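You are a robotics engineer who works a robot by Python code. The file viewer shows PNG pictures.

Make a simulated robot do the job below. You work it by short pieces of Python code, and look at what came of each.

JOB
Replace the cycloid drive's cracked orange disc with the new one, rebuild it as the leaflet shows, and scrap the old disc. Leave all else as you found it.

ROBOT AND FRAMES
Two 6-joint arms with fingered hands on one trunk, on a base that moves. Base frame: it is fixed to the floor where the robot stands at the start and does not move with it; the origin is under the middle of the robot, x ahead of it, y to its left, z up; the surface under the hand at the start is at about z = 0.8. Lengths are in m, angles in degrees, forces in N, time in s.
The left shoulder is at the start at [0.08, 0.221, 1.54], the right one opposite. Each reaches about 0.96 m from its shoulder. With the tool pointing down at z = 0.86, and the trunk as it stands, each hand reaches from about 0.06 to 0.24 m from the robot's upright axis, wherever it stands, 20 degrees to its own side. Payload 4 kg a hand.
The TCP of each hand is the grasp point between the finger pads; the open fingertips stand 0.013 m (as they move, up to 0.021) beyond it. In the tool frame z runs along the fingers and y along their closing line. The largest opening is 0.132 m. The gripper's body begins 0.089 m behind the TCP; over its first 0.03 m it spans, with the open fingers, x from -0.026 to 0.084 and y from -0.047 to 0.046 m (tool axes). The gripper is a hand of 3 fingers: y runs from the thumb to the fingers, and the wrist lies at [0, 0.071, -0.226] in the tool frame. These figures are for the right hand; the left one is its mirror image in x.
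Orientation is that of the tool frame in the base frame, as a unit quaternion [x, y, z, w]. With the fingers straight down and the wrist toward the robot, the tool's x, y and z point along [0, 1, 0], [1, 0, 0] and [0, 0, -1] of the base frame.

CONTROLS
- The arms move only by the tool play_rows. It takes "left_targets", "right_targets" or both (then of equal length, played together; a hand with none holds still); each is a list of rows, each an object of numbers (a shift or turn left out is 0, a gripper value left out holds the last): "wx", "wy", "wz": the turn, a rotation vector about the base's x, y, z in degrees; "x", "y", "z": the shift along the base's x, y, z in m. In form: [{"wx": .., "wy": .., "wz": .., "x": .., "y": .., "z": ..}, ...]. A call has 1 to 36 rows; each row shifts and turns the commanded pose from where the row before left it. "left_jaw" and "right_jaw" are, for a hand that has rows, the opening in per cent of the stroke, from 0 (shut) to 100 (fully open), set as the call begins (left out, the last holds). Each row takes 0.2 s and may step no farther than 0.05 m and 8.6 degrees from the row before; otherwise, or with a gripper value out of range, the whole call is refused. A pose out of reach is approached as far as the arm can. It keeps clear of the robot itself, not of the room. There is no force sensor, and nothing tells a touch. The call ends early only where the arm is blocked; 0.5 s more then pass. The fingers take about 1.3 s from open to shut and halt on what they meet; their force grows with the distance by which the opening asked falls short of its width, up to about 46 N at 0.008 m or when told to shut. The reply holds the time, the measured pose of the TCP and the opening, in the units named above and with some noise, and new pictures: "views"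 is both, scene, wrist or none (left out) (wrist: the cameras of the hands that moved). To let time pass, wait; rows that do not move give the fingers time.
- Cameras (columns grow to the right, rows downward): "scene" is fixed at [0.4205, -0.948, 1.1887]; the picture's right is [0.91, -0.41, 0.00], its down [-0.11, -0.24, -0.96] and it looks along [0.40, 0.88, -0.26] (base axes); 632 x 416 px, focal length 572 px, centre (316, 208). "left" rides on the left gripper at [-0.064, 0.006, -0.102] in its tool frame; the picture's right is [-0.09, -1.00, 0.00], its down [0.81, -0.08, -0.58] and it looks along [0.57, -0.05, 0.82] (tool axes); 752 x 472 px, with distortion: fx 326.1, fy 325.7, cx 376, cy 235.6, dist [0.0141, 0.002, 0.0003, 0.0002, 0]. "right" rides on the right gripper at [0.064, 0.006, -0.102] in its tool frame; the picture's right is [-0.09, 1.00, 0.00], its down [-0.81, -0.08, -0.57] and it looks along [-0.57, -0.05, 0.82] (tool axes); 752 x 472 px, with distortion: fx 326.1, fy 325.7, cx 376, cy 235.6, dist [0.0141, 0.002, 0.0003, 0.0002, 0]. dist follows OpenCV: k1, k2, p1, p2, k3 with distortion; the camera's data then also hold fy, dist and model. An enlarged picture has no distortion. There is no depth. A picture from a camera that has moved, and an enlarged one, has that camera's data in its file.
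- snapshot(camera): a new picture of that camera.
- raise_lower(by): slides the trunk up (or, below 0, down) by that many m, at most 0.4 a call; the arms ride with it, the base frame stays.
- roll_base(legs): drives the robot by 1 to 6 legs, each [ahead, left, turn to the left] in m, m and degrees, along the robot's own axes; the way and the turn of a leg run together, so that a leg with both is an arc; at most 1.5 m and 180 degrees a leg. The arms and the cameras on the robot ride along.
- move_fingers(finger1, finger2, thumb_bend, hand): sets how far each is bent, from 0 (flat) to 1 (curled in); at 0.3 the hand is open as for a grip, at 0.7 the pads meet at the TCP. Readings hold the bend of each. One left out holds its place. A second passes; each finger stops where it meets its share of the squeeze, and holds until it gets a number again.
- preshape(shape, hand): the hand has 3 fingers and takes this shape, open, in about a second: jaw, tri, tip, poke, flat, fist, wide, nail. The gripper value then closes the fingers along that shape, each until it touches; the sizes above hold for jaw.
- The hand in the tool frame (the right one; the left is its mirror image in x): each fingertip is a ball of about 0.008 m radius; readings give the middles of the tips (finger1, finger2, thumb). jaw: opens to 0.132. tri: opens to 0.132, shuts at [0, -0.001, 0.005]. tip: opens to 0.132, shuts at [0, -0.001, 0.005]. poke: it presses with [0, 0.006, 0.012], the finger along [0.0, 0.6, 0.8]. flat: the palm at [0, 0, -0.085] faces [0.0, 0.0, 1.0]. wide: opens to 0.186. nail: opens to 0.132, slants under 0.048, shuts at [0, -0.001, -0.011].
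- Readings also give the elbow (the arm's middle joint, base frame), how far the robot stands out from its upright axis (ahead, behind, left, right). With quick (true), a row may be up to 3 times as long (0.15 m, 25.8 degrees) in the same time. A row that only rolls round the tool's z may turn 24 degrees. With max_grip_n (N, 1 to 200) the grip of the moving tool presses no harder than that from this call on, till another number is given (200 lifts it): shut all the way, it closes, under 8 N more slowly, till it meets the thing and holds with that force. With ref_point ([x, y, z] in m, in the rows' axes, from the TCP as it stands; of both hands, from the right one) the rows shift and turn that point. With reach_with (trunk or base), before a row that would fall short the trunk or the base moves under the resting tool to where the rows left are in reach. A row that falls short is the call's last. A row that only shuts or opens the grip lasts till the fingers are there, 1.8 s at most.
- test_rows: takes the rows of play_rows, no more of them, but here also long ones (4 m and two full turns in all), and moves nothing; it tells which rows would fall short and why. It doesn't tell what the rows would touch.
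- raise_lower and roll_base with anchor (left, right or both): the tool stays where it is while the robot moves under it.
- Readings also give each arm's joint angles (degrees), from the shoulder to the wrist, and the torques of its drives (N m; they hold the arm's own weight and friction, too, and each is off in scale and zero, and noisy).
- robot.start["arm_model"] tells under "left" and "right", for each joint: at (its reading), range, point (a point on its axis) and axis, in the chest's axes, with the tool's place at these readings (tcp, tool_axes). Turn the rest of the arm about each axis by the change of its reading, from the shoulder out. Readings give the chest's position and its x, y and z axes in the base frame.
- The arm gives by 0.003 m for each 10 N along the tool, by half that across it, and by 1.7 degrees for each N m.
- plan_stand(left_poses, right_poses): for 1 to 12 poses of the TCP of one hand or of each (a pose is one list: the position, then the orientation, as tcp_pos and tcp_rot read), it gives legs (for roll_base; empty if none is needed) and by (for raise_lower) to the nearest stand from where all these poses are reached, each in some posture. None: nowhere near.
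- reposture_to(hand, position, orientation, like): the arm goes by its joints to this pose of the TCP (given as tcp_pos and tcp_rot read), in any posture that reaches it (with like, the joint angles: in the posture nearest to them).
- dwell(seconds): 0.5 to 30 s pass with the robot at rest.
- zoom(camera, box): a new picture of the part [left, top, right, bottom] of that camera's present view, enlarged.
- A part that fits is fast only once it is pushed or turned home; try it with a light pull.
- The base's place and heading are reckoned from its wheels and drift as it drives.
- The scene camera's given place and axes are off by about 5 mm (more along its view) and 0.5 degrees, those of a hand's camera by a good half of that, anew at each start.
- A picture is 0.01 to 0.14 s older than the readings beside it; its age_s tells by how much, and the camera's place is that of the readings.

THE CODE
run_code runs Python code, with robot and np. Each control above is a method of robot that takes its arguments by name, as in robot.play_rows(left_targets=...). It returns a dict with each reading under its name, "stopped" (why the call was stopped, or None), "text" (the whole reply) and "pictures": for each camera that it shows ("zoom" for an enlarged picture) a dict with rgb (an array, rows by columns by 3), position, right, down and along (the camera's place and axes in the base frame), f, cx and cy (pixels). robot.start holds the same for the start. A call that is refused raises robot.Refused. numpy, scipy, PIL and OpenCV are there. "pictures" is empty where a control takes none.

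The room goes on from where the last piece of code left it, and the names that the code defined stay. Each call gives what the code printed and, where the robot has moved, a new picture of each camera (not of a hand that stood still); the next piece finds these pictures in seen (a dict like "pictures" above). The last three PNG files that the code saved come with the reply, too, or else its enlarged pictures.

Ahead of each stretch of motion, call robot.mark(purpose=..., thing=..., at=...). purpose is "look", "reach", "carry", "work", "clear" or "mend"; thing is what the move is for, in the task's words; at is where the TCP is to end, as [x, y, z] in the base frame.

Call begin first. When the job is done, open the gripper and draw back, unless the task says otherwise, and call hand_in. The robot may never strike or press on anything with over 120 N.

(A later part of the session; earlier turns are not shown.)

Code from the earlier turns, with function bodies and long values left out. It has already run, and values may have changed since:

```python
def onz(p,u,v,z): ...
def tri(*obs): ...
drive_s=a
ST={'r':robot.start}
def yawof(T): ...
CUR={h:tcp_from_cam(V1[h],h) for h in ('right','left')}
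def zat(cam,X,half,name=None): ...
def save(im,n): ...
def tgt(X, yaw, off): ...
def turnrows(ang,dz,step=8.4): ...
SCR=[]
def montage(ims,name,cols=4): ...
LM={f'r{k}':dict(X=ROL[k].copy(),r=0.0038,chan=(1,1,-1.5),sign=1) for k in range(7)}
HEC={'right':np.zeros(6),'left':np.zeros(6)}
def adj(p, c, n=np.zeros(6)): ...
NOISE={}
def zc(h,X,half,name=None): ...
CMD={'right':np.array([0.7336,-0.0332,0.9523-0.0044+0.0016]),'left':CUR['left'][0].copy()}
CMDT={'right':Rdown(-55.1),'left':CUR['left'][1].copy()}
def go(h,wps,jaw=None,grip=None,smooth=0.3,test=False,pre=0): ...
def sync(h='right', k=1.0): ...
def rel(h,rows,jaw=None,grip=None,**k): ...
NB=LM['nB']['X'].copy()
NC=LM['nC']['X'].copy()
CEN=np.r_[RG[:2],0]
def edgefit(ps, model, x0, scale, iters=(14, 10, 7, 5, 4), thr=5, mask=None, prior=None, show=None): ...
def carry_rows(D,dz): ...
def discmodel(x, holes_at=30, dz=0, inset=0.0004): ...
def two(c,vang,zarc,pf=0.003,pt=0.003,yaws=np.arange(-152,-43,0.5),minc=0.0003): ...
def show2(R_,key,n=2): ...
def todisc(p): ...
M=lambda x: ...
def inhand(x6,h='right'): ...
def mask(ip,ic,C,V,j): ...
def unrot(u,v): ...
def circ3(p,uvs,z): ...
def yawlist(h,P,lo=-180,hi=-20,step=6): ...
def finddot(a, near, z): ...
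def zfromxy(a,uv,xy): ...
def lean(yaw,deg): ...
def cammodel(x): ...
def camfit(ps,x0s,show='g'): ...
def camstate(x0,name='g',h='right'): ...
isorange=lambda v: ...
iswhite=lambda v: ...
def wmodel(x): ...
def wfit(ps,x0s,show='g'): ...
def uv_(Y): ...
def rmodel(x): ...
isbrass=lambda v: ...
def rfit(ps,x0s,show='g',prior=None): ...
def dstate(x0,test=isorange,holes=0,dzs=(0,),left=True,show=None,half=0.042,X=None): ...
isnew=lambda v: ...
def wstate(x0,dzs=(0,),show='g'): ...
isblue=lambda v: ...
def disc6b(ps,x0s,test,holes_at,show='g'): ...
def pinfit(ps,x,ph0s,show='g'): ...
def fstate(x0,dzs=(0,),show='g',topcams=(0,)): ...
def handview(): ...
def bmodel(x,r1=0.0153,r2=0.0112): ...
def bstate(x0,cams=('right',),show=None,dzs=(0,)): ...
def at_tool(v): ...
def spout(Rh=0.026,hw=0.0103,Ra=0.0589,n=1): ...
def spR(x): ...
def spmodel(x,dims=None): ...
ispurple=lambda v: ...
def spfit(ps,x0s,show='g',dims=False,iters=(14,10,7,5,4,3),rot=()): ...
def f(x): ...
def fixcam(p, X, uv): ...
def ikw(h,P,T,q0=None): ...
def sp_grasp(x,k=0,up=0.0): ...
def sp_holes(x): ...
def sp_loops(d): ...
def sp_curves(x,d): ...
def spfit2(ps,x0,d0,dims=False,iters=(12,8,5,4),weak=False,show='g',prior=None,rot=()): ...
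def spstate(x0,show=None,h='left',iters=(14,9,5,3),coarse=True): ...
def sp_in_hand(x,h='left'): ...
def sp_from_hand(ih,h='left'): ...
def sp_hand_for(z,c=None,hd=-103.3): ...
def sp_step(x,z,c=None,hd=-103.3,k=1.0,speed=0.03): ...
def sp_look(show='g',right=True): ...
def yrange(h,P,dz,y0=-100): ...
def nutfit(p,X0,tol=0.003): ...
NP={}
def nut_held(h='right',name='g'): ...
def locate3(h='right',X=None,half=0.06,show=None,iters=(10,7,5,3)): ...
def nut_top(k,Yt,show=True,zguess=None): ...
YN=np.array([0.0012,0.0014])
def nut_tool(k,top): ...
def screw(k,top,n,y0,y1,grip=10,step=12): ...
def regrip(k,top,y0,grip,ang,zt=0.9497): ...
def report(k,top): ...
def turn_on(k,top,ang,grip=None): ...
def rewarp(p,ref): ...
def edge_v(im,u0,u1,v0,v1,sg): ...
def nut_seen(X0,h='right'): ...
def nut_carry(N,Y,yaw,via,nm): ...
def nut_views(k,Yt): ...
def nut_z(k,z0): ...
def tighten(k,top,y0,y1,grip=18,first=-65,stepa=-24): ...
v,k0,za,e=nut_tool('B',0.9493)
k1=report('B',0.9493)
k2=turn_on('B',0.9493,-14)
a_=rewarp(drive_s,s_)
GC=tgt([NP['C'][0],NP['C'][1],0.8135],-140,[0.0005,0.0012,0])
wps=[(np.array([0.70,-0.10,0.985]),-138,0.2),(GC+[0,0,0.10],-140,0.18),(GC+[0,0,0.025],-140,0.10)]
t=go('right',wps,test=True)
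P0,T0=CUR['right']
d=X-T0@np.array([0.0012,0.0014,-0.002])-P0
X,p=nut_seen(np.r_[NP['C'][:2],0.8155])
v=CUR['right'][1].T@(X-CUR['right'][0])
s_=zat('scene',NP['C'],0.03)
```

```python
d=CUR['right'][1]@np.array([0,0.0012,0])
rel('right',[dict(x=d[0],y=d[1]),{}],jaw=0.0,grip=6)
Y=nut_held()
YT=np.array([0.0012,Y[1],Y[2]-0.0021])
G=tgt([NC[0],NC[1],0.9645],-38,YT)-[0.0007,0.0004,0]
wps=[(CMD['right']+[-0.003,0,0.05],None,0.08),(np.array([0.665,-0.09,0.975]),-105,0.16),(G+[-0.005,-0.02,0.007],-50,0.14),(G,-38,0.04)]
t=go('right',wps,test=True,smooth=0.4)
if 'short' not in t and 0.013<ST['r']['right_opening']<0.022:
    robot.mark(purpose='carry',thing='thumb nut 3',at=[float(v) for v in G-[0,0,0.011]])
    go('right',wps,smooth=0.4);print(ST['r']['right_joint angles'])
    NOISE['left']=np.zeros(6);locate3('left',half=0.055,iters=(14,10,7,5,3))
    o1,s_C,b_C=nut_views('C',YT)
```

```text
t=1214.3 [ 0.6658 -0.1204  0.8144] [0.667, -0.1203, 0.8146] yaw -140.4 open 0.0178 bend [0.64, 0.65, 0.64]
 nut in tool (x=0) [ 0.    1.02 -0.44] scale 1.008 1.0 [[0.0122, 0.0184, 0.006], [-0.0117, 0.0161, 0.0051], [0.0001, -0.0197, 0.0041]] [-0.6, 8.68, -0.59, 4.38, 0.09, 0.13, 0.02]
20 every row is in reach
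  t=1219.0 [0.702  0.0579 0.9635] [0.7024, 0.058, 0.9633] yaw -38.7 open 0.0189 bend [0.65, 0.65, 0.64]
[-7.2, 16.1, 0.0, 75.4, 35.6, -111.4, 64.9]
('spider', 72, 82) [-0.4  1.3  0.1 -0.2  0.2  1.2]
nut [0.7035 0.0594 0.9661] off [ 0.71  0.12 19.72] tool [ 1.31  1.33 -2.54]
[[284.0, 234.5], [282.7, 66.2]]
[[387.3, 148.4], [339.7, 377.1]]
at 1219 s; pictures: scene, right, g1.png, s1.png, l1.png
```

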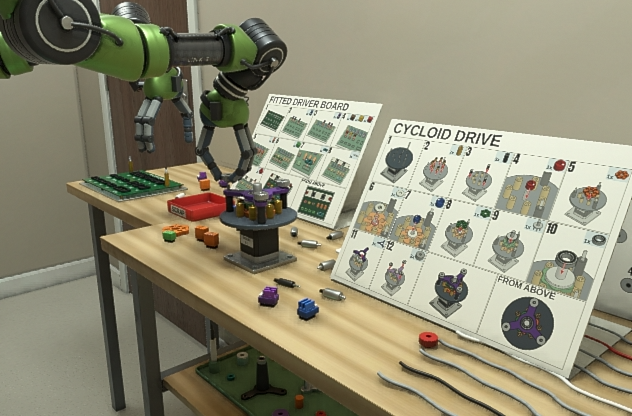

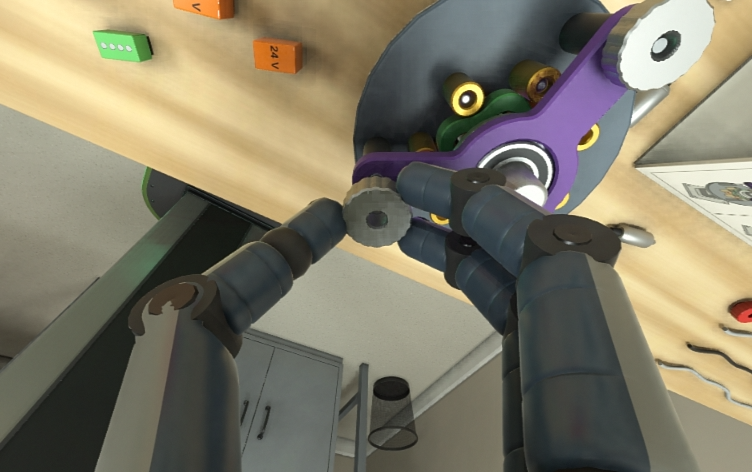

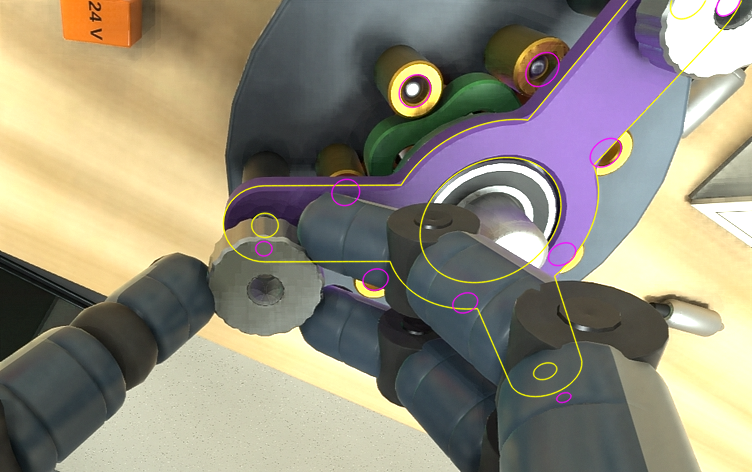

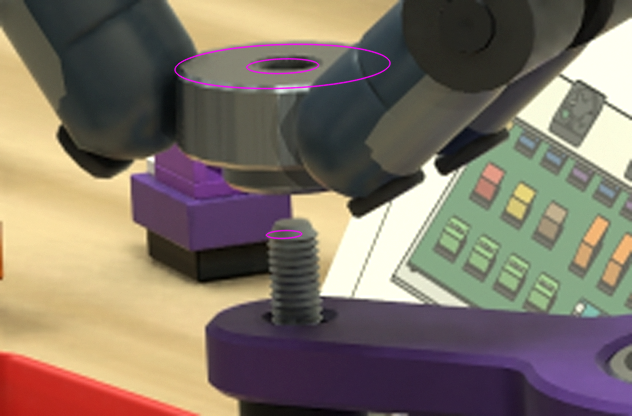

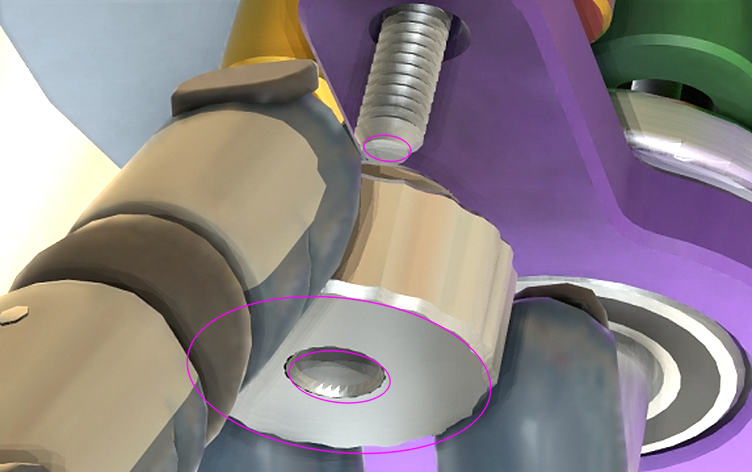

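```python
SC_=LM['sC']['X']
NSC=fixcam(s_C,SC_,(293,221));NLC=fixcam(b_C,SC_,(388,152))
o2=(adj(s_C,np.zeros(6),NSC),286,65);o3=(adj(b_C,np.zeros(6),NLC),335,372)
print(tri(o1,o2,o3),tri(o2,o3))
Xn=tri(o1,o2,o3)[0];P0,T0=CUR['right'];YT=T0.T@(Xn-P0);print(YT,(Xn-SC_)*1e3)
d=np.r_[(SC_-Xn)[:2],0.9615-Xn[2]]
go('right',[(CMD['right']+d,None,0.02)])
Xz,Xa=nut_top('C',YT)
```

```text
(array([0.7029, 0.0589, 0.9651]), [0.0001, 0.0003, 0.0003]) (array([0.7029, 0.0589, 0.9651]), [0.0003, 0.0003])
[ 0.0005  0.0012 -0.0015] [ 0.1186 -0.3949 18.6606]
  t=1219.8 [0.7012 0.0599 0.9596] [0.7019, 0.0598, 0.9583] yaw -38.6 open 0.0189 bend [0.65, 0.65, 0.64]
  ('spider', 66, 77) TCP [0.7009 0.0598 0.9601] at z 0.9616 off [-0.53  0.29] | on axis z 0.96186 side 0.58 in tool [ 0.8   1.28 -1.74] knurl (np.int64(18), 6.52, 0.107) [-0.32, 18.95, -0.38, 5.04, 0.18, -0.43, -0.01]
at 1220 s; pictures: scene, right, g.png
```

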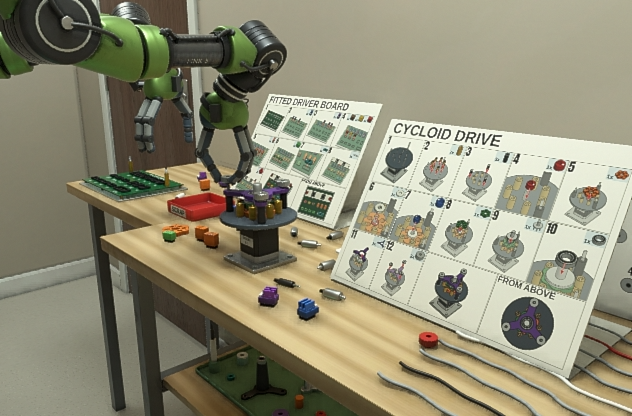

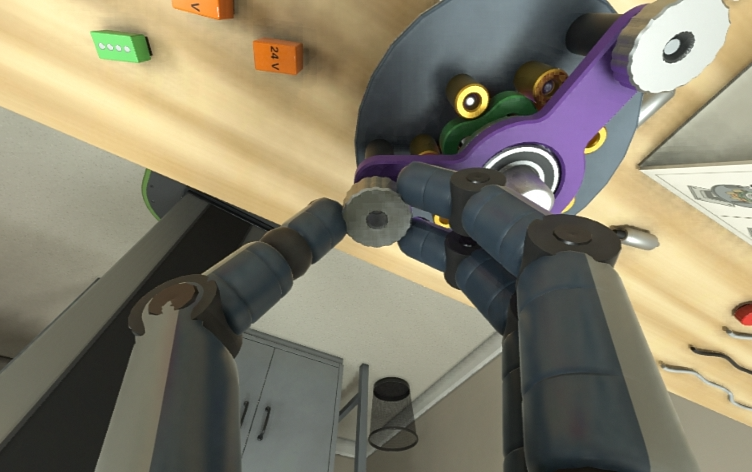

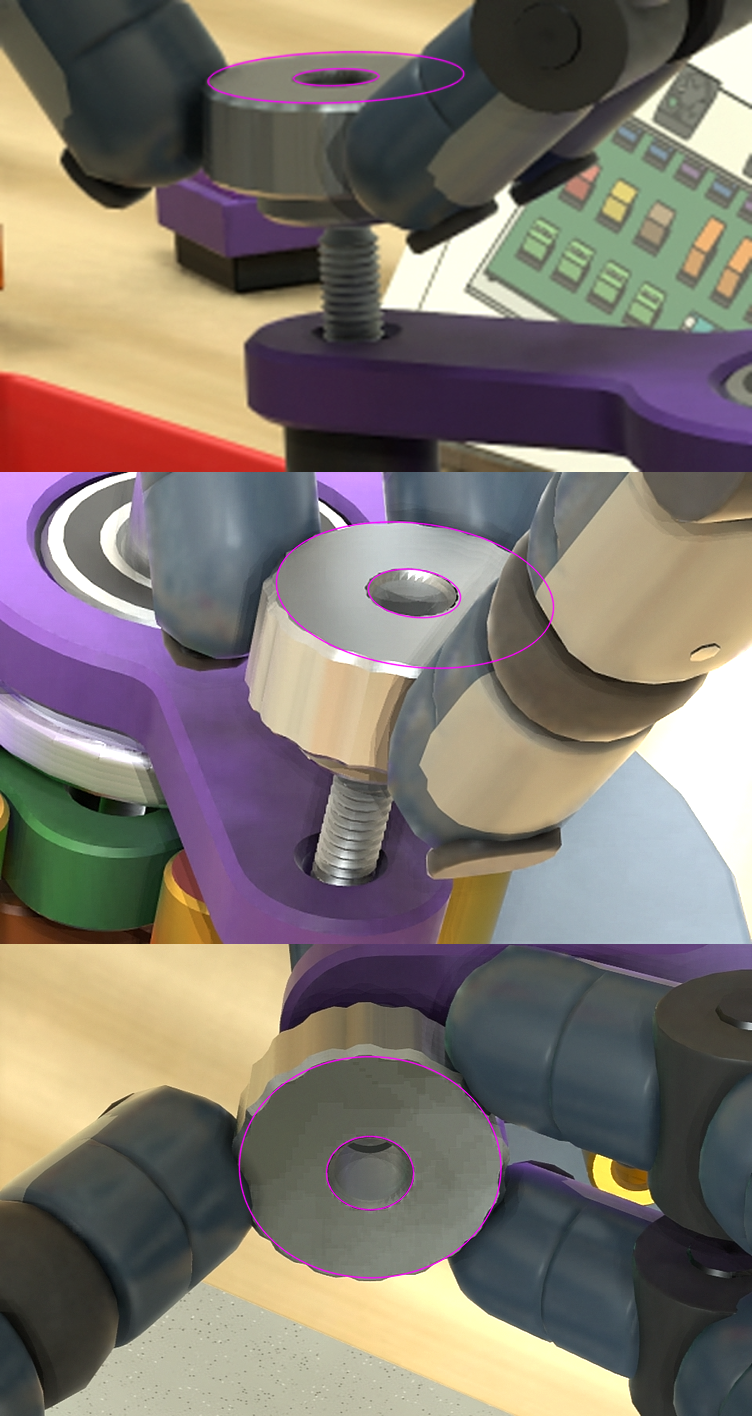

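```python
rel('right',[dict(x=0.0006,y=-0.0003,z=-0.0012),dict(z=-0.002),dict(z=-0.002),dict(z=-0.002),dict(z=-0.0014)])
Xz,Xa=nut_top('C',YT);print(nut_z('C',0.953),CMD['right'])
```

```text
t=1221.2 [0.7013 0.0584 0.9514] [0.7028, 0.0575, 0.9512] yaw -38.6 open 0.0189 bend [0.65, 0.65, 0.64]
  ('spider', 59, 68) TCP [0.7011 0.0591 0.9513] at z 0.9528 off [-0.3  -0.51] | on axis z 0.95371 side 0.14 in tool [ 1.14  1.35 -2.38] knurl (np.int64(18), 6.1, 0.128) [0.44, 18.97, -0.47, 5.33, 0.22, -0.55, -0.09]
(np.float64(0.9534485782544525), np.float64(-9.581369451383076e-07), 51) [0.7012 0.0585 0.9498]
at 1221 s; pictures: scene, right, g.png
```

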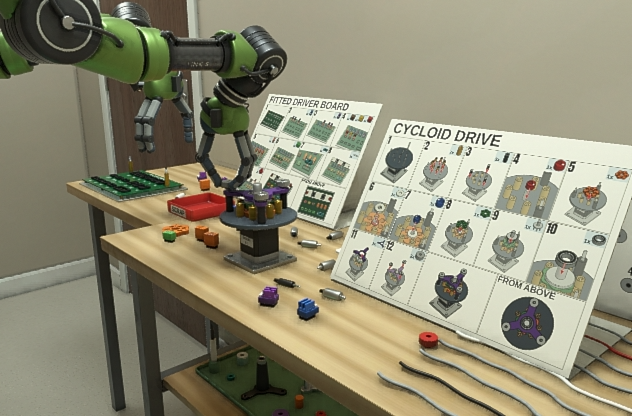

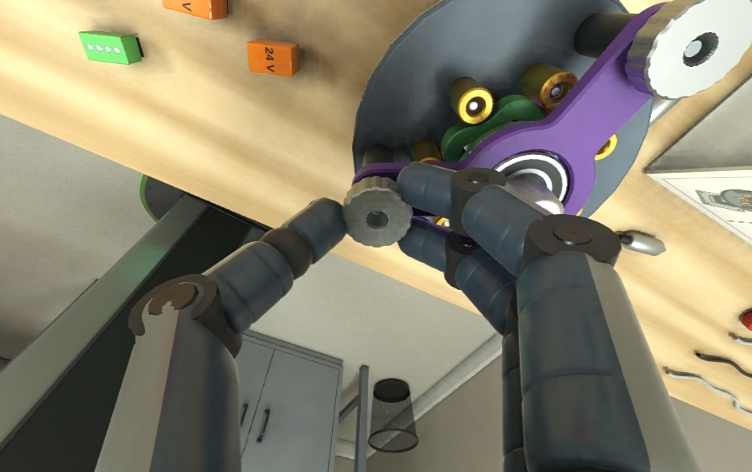

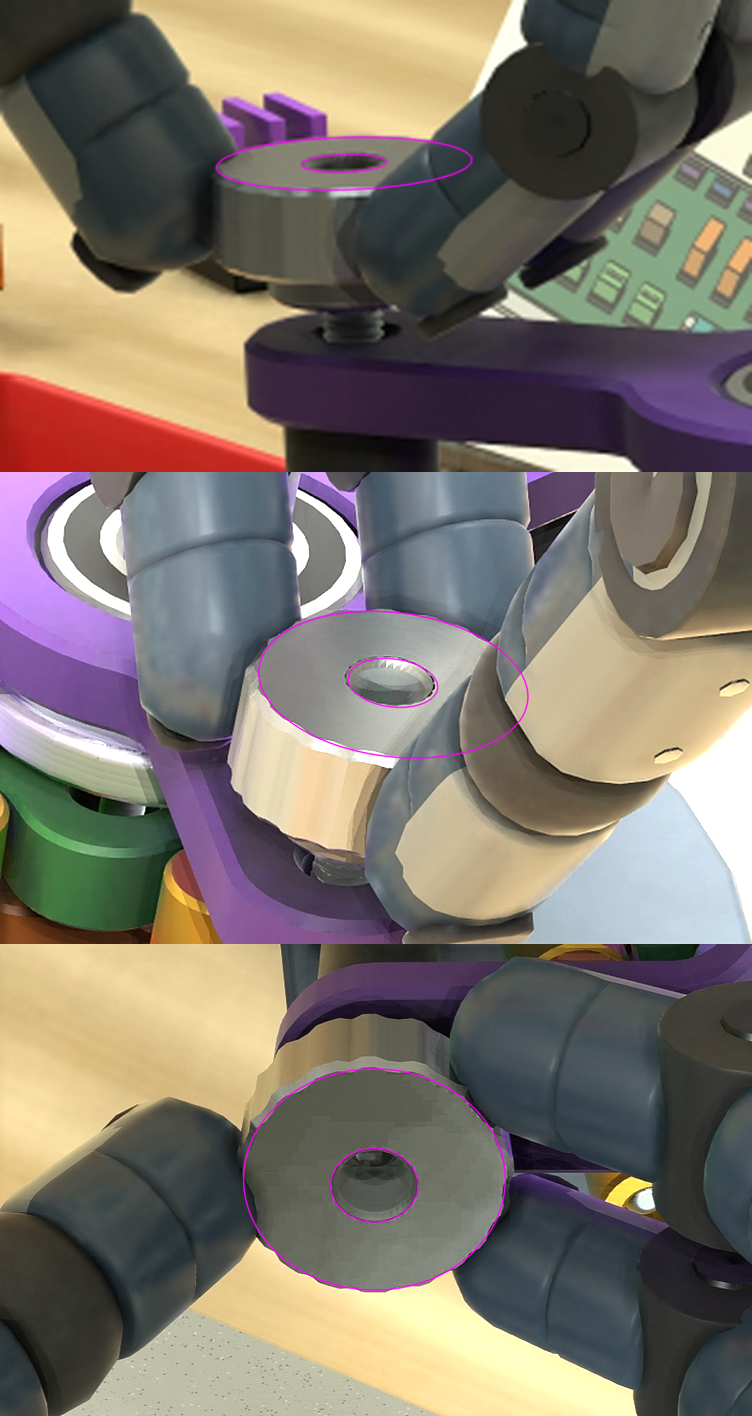

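```python
robot.mark(purpose='work',thing='thumb nut 3',at=[0.7028,0.0593,0.949])
rel('right',turnrows(-104,-0.0010,step=12),grip=8,ref_point=[float(x) for x in CMDT['right']@np.array([0.0005,0.0012,0])])
report('C',0.9532);SCR.clear();print(nut_z('C',0.953),ST['r']['right_joint angles'])
for y0 in (-28,-31,-34):
    t=robot.test_rows(right_targets=turnrows(y0-yawof(CMDT['right']),0.002,step=17))['text'];print(y0,t.split('\n')[0])
    if 'short' not in t: break
Y0C=y0-2
top,z=screw('C',0.9532,3,Y0C,-142)
montage(SCR,'g',cols=4)
```

```text
t=1223.9 [0.7041 0.0605 0.9505] [0.7057, 0.0597, 0.951] yaw -142.7 open 0.0184 bend [0.65, 0.66, 0.64]
 yaw -142.6 (cmd -142.0) knurl 3.74 z 0.95311 in tool [ 0.5  1.6 -2.3] [0.79, 11.81, -0.57, 5.73, -0.57, 0.36, -0.16] [0.65, 0.66, 0.64]
(np.float64(0.9530892520007693), np.float64(-8.986328011131865e-05), 56) [-13.1, 0.0, 0.0, 93.4, 9.8, -54.0, 164.4]
-28 every row is in reach
  t=1227.5 [0.7007 0.0592 0.9495] [0.7026, 0.0599, 0.9504] yaw -30.4 open 0.034 bend [0.59, 0.6, 0.6]
  t=1230.7 [0.7037 0.0607 0.9508] [0.7054, 0.0593, 0.9514] yaw -142.5 open 0.0167 bend [0.65, 0.65, 0.65]
stroke 0 corr [ 0.3 -0.5  1.2] thread 0.95290 left cam 0.95273 (56) own 0.95336/0.95286 knurl 3.63 5.83 lag -5.8 in tool [-0.2  1.8 -1.8] j7 torque -0.08
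  t=1234.2 [0.7028 0.0597 0.9512] [0.7046, 0.058, 0.952] yaw -30.6 open 0.034 bend [0.59, 0.59, 0.59]
  t=1237.8 [0.704  0.0602 0.9503] [0.7049, 0.0591, 0.9513] yaw -142.8 open 0.0175 bend [0.65, 0.66, 0.64]
stroke 1 corr [-0.9 -0.1  0. ] thread 0.95259 left cam 0.95177 (58) own 0.95294/0.95273 knurl 6.64 16.1 lag 1.5 in tool [ 0.4  1.  -1.2] j7 torque -0.35
  t=1241.3 [0.702  0.0589 0.9507] [0.7024, 0.0576, 0.9511] yaw -30.5 open 0.0353 bend [0.6, 0.6, 0.59]
  t=1244.9 [0.7038 0.0598 0.9502] [0.7027, 0.0592, 0.9512] yaw -142.7 open 0.0163 bend [0.65, 0.66, 0.65]
stroke 2 corr [-0.4  0.2 -0.2] thread 0.95229 left cam 0.95148 (53) own 0.95284/0.95259 knurl 14.9 9.92 lag 7.0 in tool [ 0.1  1.1 -0.5] j7 torque -0.38
at 1245 s; pictures: scene, right, g.png
```

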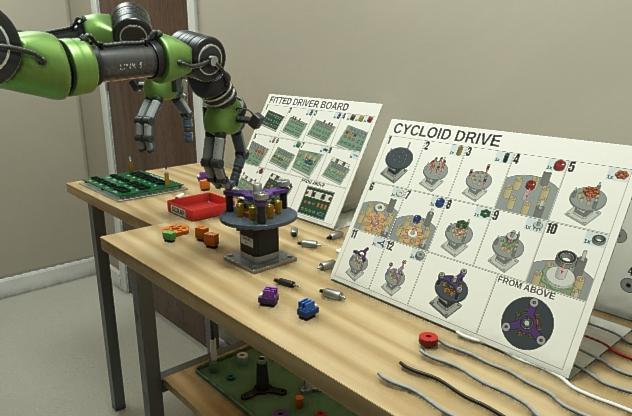

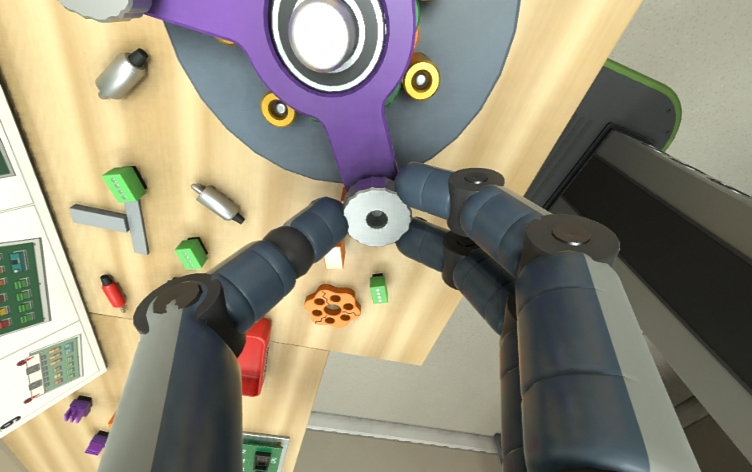

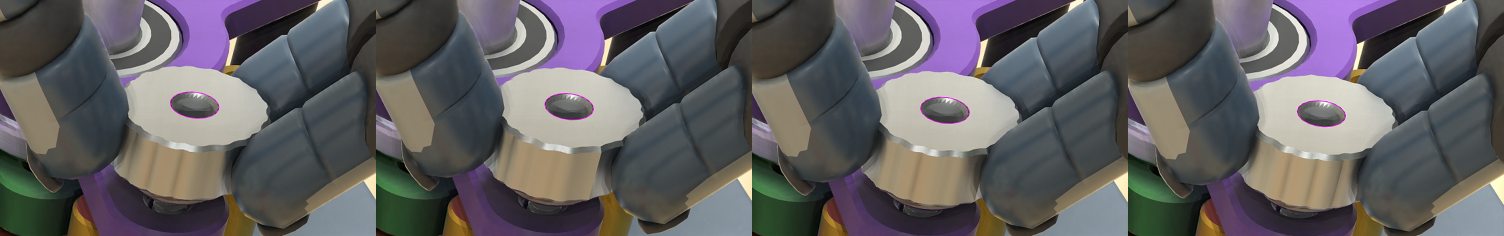

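```python
SCR.clear()
top,z=screw('C',top,5,Y0C,-142)
save(SCR[-1],'g')
```

```text
t=1248.4 [0.7022 0.0593 0.9527] [0.7032, 0.0582, 0.951] yaw -30.5 open 0.0321 bend [0.6, 0.59, 0.6]
  t=1251.5 [0.7039 0.0608 0.95  ] [0.7031, 0.0607, 0.95] yaw -142.5 open 0.0152 bend [0.65, 0.66, 0.65]
stroke 0 corr [ 0.  -0.3 -1.1] thread 0.95199 left cam 0.95119 (56) own 0.95258/0.95245 knurl 9.86 2.27 lag 4.4 in tool [ 0.5  1.5 -0.7] j7 torque -0.55
  t=1254.9 [0.701  0.0593 0.9507] [0.7008, 0.0576, 0.9509] yaw -30.6 open 0.0326 bend [0.6, 0.6, 0.6]
  t=1258.5 [0.7034 0.0614 0.95  ] [0.7034, 0.059, 0.9491] yaw -143.0 open 0.0169 bend [0.65, 0.66, 0.64]
stroke 1 corr [ 0.2 -0.3 -0. ] thread 0.95169 left cam 0.95104 (57) own 0.95221/0.95187 knurl 2.14 19.91 lag 9.8 in tool [ 0.1  0.8 -1.5] j7 torque -0.4
  t=1262.0 [0.7013 0.0575 0.9495] [0.7021, 0.0563, 0.9511] yaw -30.4 open 0.0328 bend [0.6, 0.6, 0.6]
  t=1265.6 [0.7049 0.0608 0.95  ] [0.7048, 0.0604, 0.9499] yaw -142.8 open 0.0153 bend [0.65, 0.66, 0.65]
stroke 2 corr [-0.1  0.8  0. ] thread 0.95138 left cam 0.95041 (58) own 0.95195/0.95133 knurl 19.62 17.92 lag -9.7 in tool [ 1.   1.7 -1.4] j7 torque -0.4
  t=1269.1 [0.7015 0.0582 0.9483] [0.7013, 0.0579, 0.9489] yaw -30.6 open 0.0331 bend [0.6, 0.6, 0.6]
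  t=1273.3 [0.7029 0.0631 0.9498] [0.7042, 0.0604, 0.9494] yaw -142.7 open 0.0159 bend [0.64, 0.66, 0.65]
stroke 3 corr [-0.2 -0.   0.2] thread 0.95108 left cam 0.95019 (55) own 0.95145/0.95127 knurl 10.28 18.1 lag -0.2 in tool [ 1.1  1.8 -1. ] j7 torque -0.47
  t=1276.8 [0.7017 0.0588 0.9495] [0.7031, 0.0578, 0.9506] yaw -30.7 open 0.035 bend [0.6, 0.6, 0.59]
  t=1280.8 [0.7028 0.0614 0.9483] [0.7039, 0.0595, 0.9484] yaw -142.8 open 0.0174 bend [0.65, 0.66, 0.64]
stroke 4 corr [-0.2 -0.1 -0.8] thread 0.95078 left cam 0.94987 (54) own 0.95120/0.95089 knurl 16.97 9.62 lag 4.7 in tool [ 0.6  1.  -1.1] j7 torque -0.32
at 1281 s; pictures: scene, g.png
```

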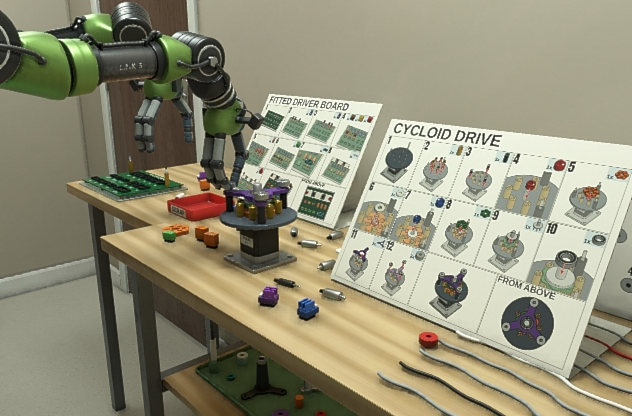

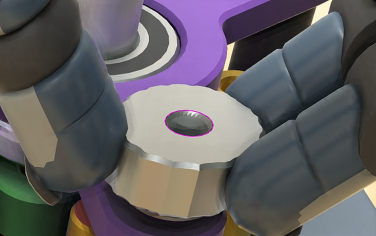

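```python
if z is not None: top,z=screw('C',top,4,Y0C,-142)
montage(SCR,'g',cols=3)
s_=zat('scene',np.r_[NC[:2],0.942],0.018);save(np.hstack([rewarp(drive_s,s_),s_['rgb']]),'s1')
```

```text
t=1284.3 [0.7019 0.0588 0.9494] [0.7036, 0.0568, 0.9516] yaw -30.3 open 0.0333 bend [0.59, 0.6, 0.6]
  t=1287.4 [0.7036 0.0609 0.9488] [0.7039, 0.0601, 0.9483] yaw -142.7 open 0.0164 bend [0.65, 0.66, 0.65]
stroke 0 corr [-0.5  0.2 -0.9] thread 0.95048 left cam 0.94961 (54) own 0.95097/0.95133 knurl 10.2 0.0 lag 1.8 in tool [-0.6  1.1 -0.3] j7 torque -0.09
  t=1290.9 [0.7034 0.056  0.9471] [0.7023, 0.0564, 0.9483] yaw -30.5 open 0.0332 bend [0.6, 0.6, 0.6]
  t=1294.0 [0.7036 0.0613 0.9502] [0.7042, 0.0594, 0.9499] yaw -142.9 open 0.0162 bend [0.65, 0.66, 0.65]
stroke 1 corr [-0.2  0.7  1.1] thread 0.95017 left cam 0.94943 (55) own 0.95085/0.95022 knurl 19.95 13.04 lag 5.1 in tool [ 0.6  1.6 -0.1] j7 torque 0.03
  t=1297.5 [0.7014 0.0609 0.9494] [0.7025, 0.0585, 0.95] yaw -30.5 open 0.0343 bend [0.59, 0.6, 0.59]
  t=1300.6 [0.7021 0.0608 0.9494] [0.7035, 0.06, 0.9489] yaw -142.8 open 0.017 bend [0.65, 0.67, 0.64]
stroke 2 corr [ 0.2 -1.8  0. ] thread 0.94987 left cam 0.94910 (57) own 0.95076/0.95060 knurl 12.45 1.55 lag 1.1 in tool [0.4 0.7 0.7] j7 torque -0.75
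  t=1304.1 [0.7013 0.0577 0.9499] [0.702, 0.0571, 0.9505] yaw -30.5 open 0.0337 bend [0.6, 0.6, 0.6]
  t=1307.7 [0.7022 0.0601 0.9493] [0.7042, 0.0586, 0.9489] yaw -142.9 open 0.0175 bend [0.65, 0.66, 0.64]
stroke 3 corr [ 0.1  0.5 -0.3] thread 0.94957 left cam 0.94919 (55) own 0.95022/0.94962 knurl 1.47 19.87 lag -9.6 in tool [-0.   0.7  0.2] j7 torque -0.44
at 1308 s; pictures: scene, g.png, s1.png
```

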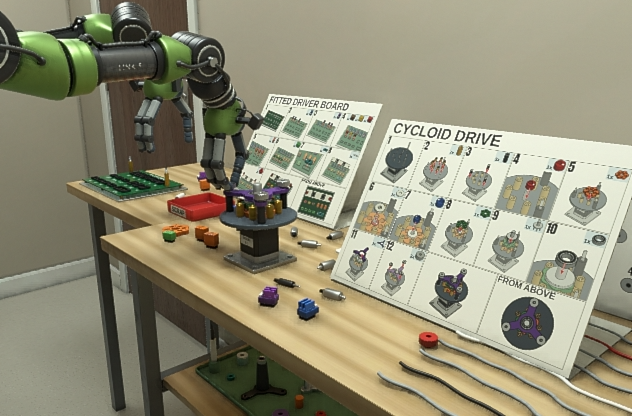

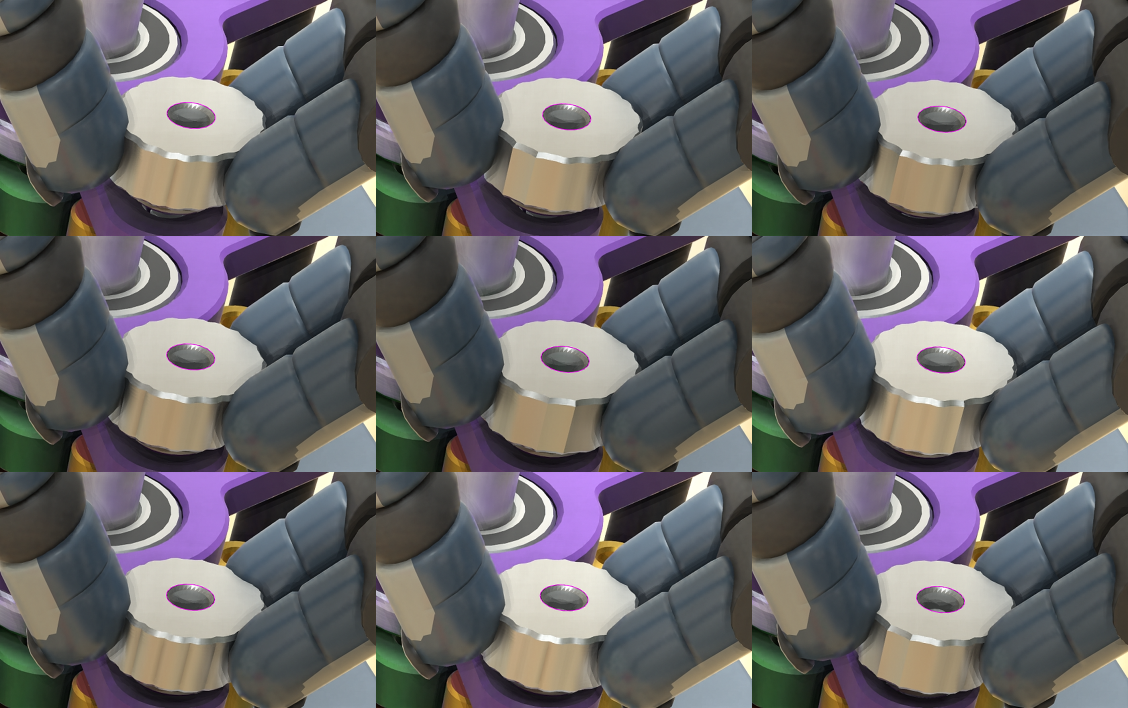

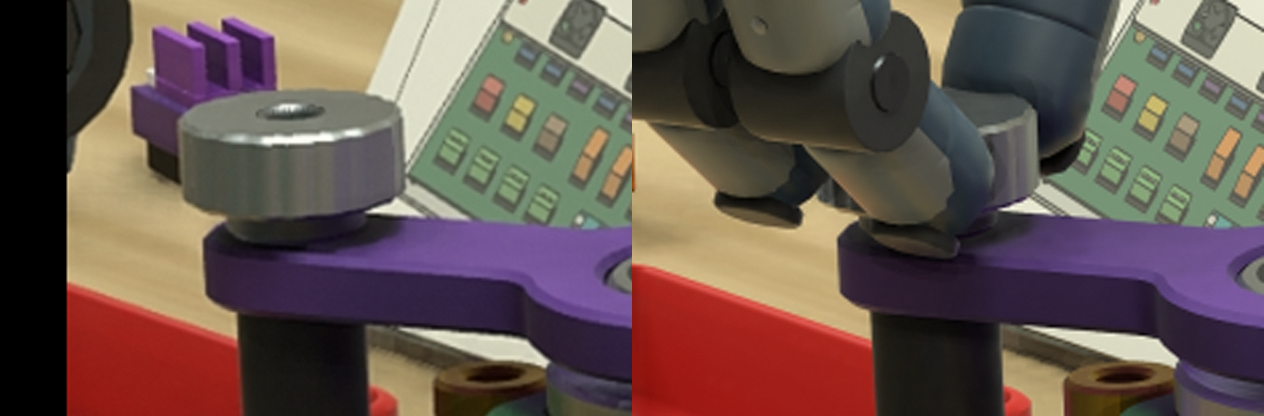

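```python
def tighten(k,top,y0,y1,grip=18,first=-64,stepa=-24):
    k0=regrip(k,top,y0,grip,first,zt=0.9490)
    while yawof(CMDT['right'])+stepa>=y1-0.5:
        k1=turn_on(k,top,stepa);lag=(k1-(k0+stepa)+3)%20-3;print('   lag',round(lag,1));k0=k1
        if lag>6.0: print('slipping');return True
    return False
done=tighten('C',0.9495,Y0C,-142,grip=16)
SCR.clear();print(nut_z('C',0.949))
s_=zat('scene',np.r_[NC[:2],0.942],0.018);save(np.hstack([rewarp(drive_s,s_),s_['rgb']]),'s1')
```

```text
t=1311.2 [0.7014 0.0593 0.9489] [0.7015, 0.058, 0.9503] yaw -30.5 open 0.033 bend [0.59, 0.6, 0.6]
open: knurl 19.56 z 0.94991 corr [-0.3  0.6 -1.2]
  t=1313.8 [0.7012 0.0609 0.9473] [0.703, 0.0598, 0.9486] yaw -94.8 open 0.0164 bend [0.65, 0.67, 0.64]
 yaw -94.8 (cmd -94.0) knurl 19.43 z 0.95027 in tool [ 0.3  1.2 -0.1] [2.68, 17.26, -0.43, 6.57, -0.31, 0.95, -0.38] [0.65, 0.67, 0.64]
  t=1315.2 [0.7025 0.0607 0.9496] [0.7036, 0.0601, 0.9486] yaw -118.6 open 0.0162 bend [0.65, 0.67, 0.64]
 yaw -118.6 (cmd -118.0) knurl 15.66 z 0.94956 in tool [ 0.8  1.2 -0.8] [2.08, 15.48, -0.14, 6.78, -0.52, 1.08, -0.35] [0.65, 0.67, 0.64]
   lag 0.2
  t=1316.7 [0.702  0.0604 0.9488] [0.7043, 0.0601, 0.9488] yaw -142.6 open 0.0162 bend [0.65, 0.67, 0.64]
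 yaw -142.5 (cmd -142.0) knurl 12.15 z 0.94928 in tool [ 1.1  1.4 -1.2] [1.81, 14.38, -0.46, 6.98, -0.68, 1.15, -0.24] [0.65, 0.67, 0.64]
   lag 0.5
(np.float64(0.9485235355044053), np.float64(0.0008047264704948743), 47)
at 1317 s; pictures: scene, s1.png
```

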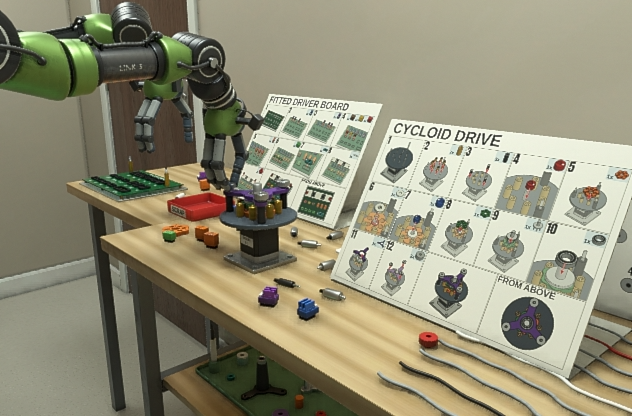

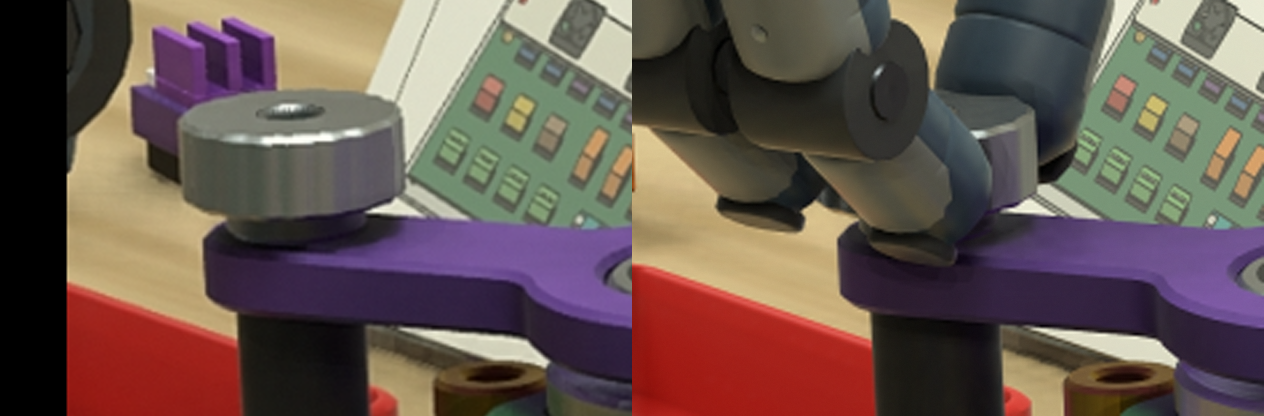

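```python
done=tighten('C',0.9494,-50,-142,grip=18,first=-34,stepa=-14)
SCR.clear();print(nut_z('C',0.949))
s_=zat('scene',np.r_[NC[:2],0.942],0.018);save(np.hstack([rewarp(drive_s,s_),s_['rgb']]),'s1')
```

```text
t=1319.9 [0.7029 0.0584 0.9469] [0.7023, 0.0587, 0.9492] yaw -50.6 open 0.0339 bend [0.6, 0.6, 0.6]
open: knurl 12.96 z 0.94945 corr [-0.6  0.5  0.7]
  t=1322.9 [0.7023 0.0626 0.9477] [0.703, 0.0592, 0.9486] yaw -84.3 open 0.0176 bend [0.65, 0.67, 0.65]
 yaw -84.1 (cmd -84.0) knurl 25.45 z 0.94976 in tool [ 1.1  1.9 -0.9] [2.37, 17.27, -0.71, 6.27, -0.24, 0.26, 0.06] [0.65, 0.67, 0.65]
  t=1323.9 [0.702  0.0615 0.9475] [0.7035, 0.0596, 0.9486] yaw -98.3 open 0.0176 bend [0.65, 0.66, 0.65]
 yaw -98.3 (cmd -98.0) knurl 11.19 z 0.95023 in tool [ 0.5  1.8 -0. ] [2.87, 15.79, -0.5, 6.3, -0.17, 0.48, 0.04] [0.65, 0.66, 0.65]
   lag -0.3
  t=1325.1 [0.7022 0.0617 0.9478] [0.7037, 0.0616, 0.9481] yaw -112.1 open 0.0177 bend [0.65, 0.66, 0.65]
 yaw -112.1 (cmd -112.0) knurl 18.76 z 0.95038 in tool [0.1 1.9 0.5] [2.09, 14.24, -0.21, 6.4, -0.41, 0.65, 0.06] [0.65, 0.66, 0.65]
   lag 1.6
  t=1326.4 [0.7047 0.0598 0.9481] [0.7047, 0.059, 0.9478] yaw -126.5 open 0.0167 bend [0.66, 0.66, 0.65]
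 yaw -126.4 (cmd -126.0) knurl 12.72 z 0.94929 in tool [-0.8  1.5 -1.1] [-0.45, 12.95, -0.27, 5.7, 0.02, -0.08, 0.33] [0.66, 0.66, 0.65]
   lag 8.0
slipping
(np.float64(0.9491704804212392), np.float64(9.952841507008986e-05), 56)
at 1326 s; pictures: scene, right, s1.png
```

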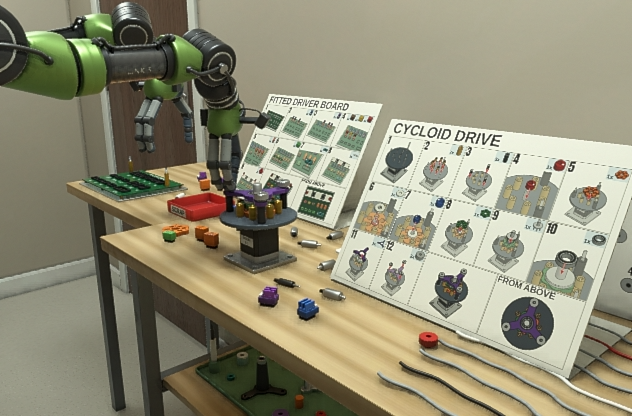

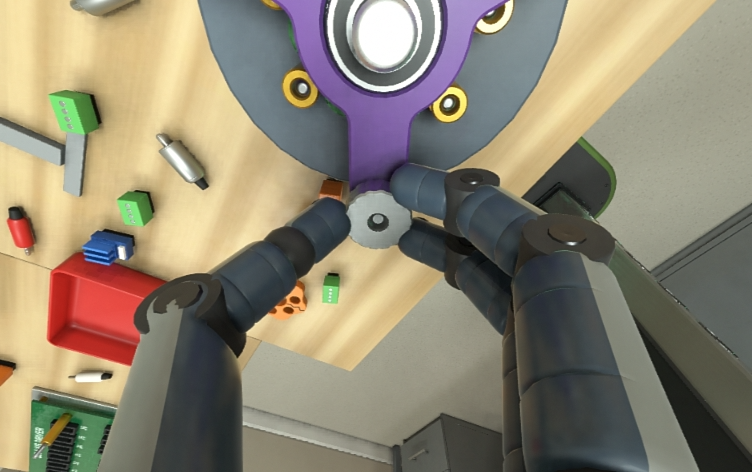

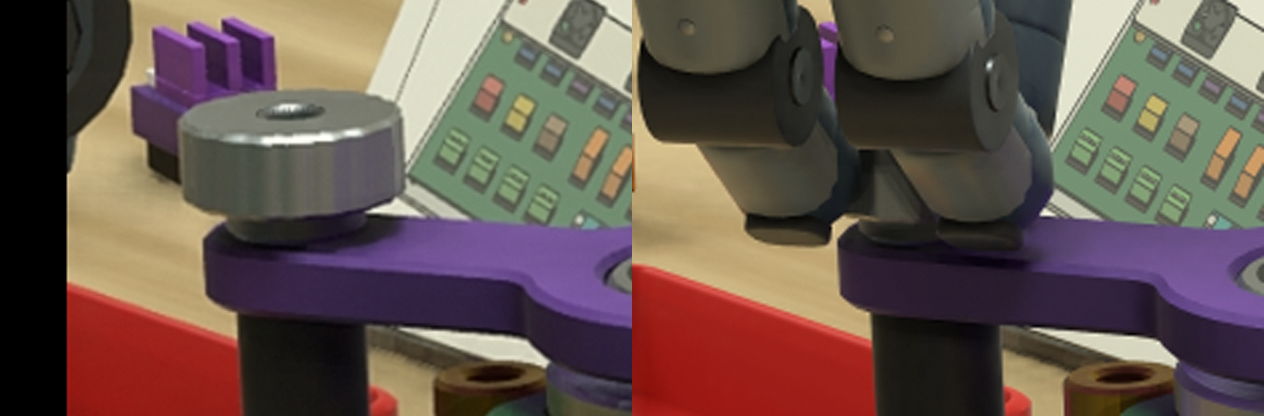

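```python
k2=turn_on('C',0.9494,-14);print('turned',(k2-12.72+17)%20-17)
if (k2-12.72+17)%20-17>-6:
    rel('right',[dict(z=0.002),{}]);report('C',0.9494)
    robot.mark(purpose='clear',thing='thumb nut 3',at=[0.703,0.06,0.98])
    rel('right',[{},{},dict(z=0.004),dict(z=0.012),dict(z=0.016)],jaw=0.036)
    report('C',0.9494)
    SCR.clear();print([nut_z(k,0.9492) for k in 'ABC'])
    s_=zat('scene',np.r_[NC[:2],0.942],0.018);a_=rewarp(drive_s,s_);print(edge_v(a_,260,320,204,224,-1),edge_v(s_['rgb'],260,320,204,224,-1));save(np.hstack([a_,s_['rgb']]),'s1')
    a=zc('left',np.r_[CEN[:2],0.92],0.06);save(np.ascontiguousarray(np.rot90(a['rgb'],2)),'l1')
```

```text
t=1327.4 [0.7048 0.0599 0.9478] [0.7048, 0.0585, 0.9479] yaw -140.0 open 0.0171 bend [0.67, 0.65, 0.65]
 yaw -139.8 (cmd -140.0) knurl 11.21 z 0.94911 in tool [-0.9  1.4 -1.1] [-2.19, 11.21, -0.41, 6.0, 0.49, -0.14, 0.78] [0.67, 0.65, 0.65]
turned -1.5099999999999998
  t=1327.9 [0.7039 0.0587 0.9479] [0.704, 0.0583, 0.9497] yaw -140.2 open 0.017 bend [0.67, 0.65, 0.65]
 yaw -140.0 (cmd -140.0) knurl 10.55 z 0.94894 in tool [-0.8  1.2 -0.4] [-2.11, 12.16, -0.63, 6.69, 0.48, -0.46, 0.64] [0.67, 0.65, 0.65]
  t=1330.4 [0.7038 0.061  0.9818] [0.7033, 0.0598, 0.9818] yaw -140.5 open 0.0362 bend [0.6, 0.59, 0.59]
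 yaw -140.4 (cmd -140.0) knurl 11.26 z 0.94932 in tool [ 0.7  1.2 33.2] [1.18, 13.7, -0.71, 5.87, -0.06, 0.32, 0.01] [0.6, 0.59, 0.59]
[(np.float64(0.9493394882785077), np.float64(-3.680288688330286e-05), 60), (np.float64(0.949296851304874), np.float64(0.00016376000643147497), 55), (np.float64(0.9494529658823259), np.float64(-3.1347362843962195e-05), 56)]
216.8 216.93
at 1330 s; pictures: scene, right, s1.png, l1.png
```

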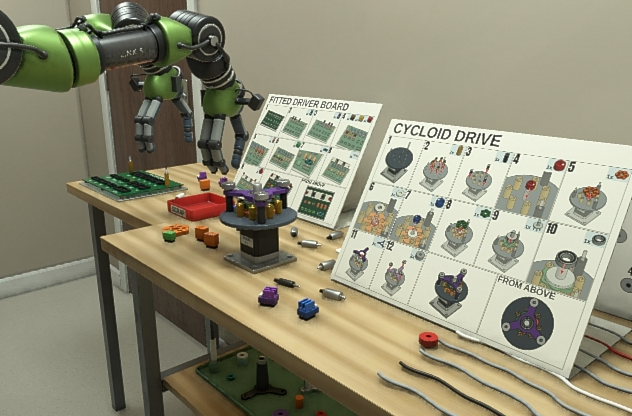

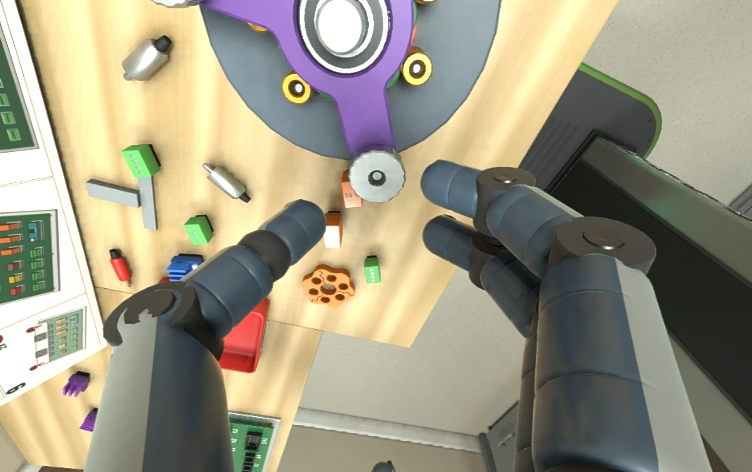

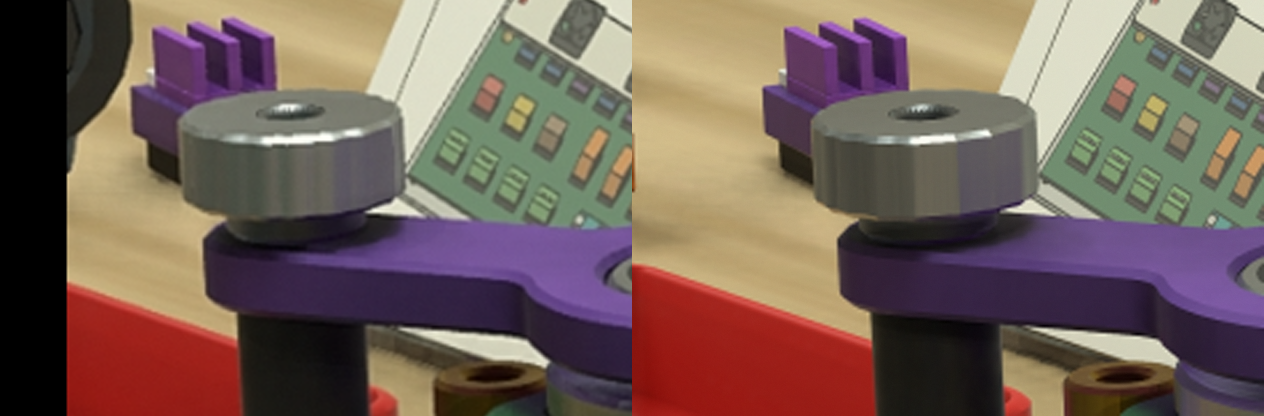

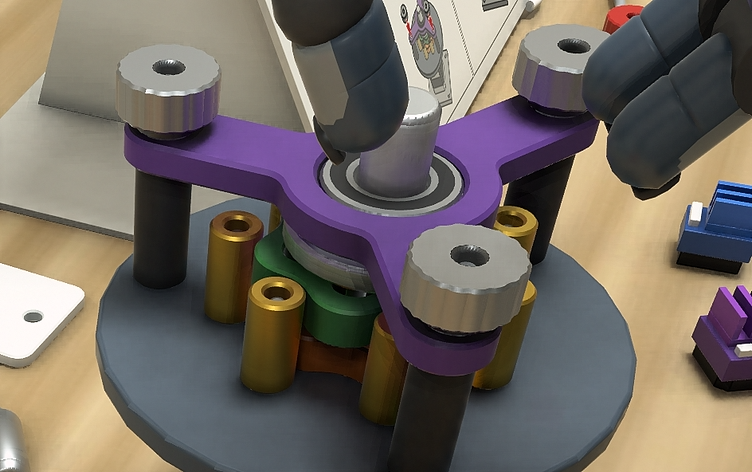

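```python
NOISE['left']=np.zeros(6);locate3('left',half=0.055,iters=(14,10,7,5,3))
plo=zc('left',np.r_[0.636,0.26,0.8112],0.045)
xo_=edgefit([plo],lambda x:discmodel(np.r_[x[0],x[1],0.8112,0,0,x[2]],0),np.r_[0.636,0.2596,np.radians(-72.5)],[.001,.001,.03],thr=2.5,iters=(20,14,10,7,5,4,3),show='g1');print(xo_,np.degrees(xo_[0][2]))
a=adj(robot.snapshot(camera='left')['pictures']['left'],HEC['left'],NOISE['left'])
pw_=zc('left',np.r_[0.66,0.27,0.81],0.11);save(pw_['rgb'],'g')
for nm,uv in (('tray near corner',(472,82)),('tray far corner',(597,147))): print(nm,onz(a,*uv,0.832))
save(a['rgb'],'l1')
```

```text
(array([ 0.6357,  0.259 , -1.2598]), 198, 433) -72.18128468997611
tray near corner [0.6796 0.3192 0.832 ]
tray far corner [0.7997 0.3549 0.832 ]
at 1330 s; pictures: g1.png, g.png, l1.png
```

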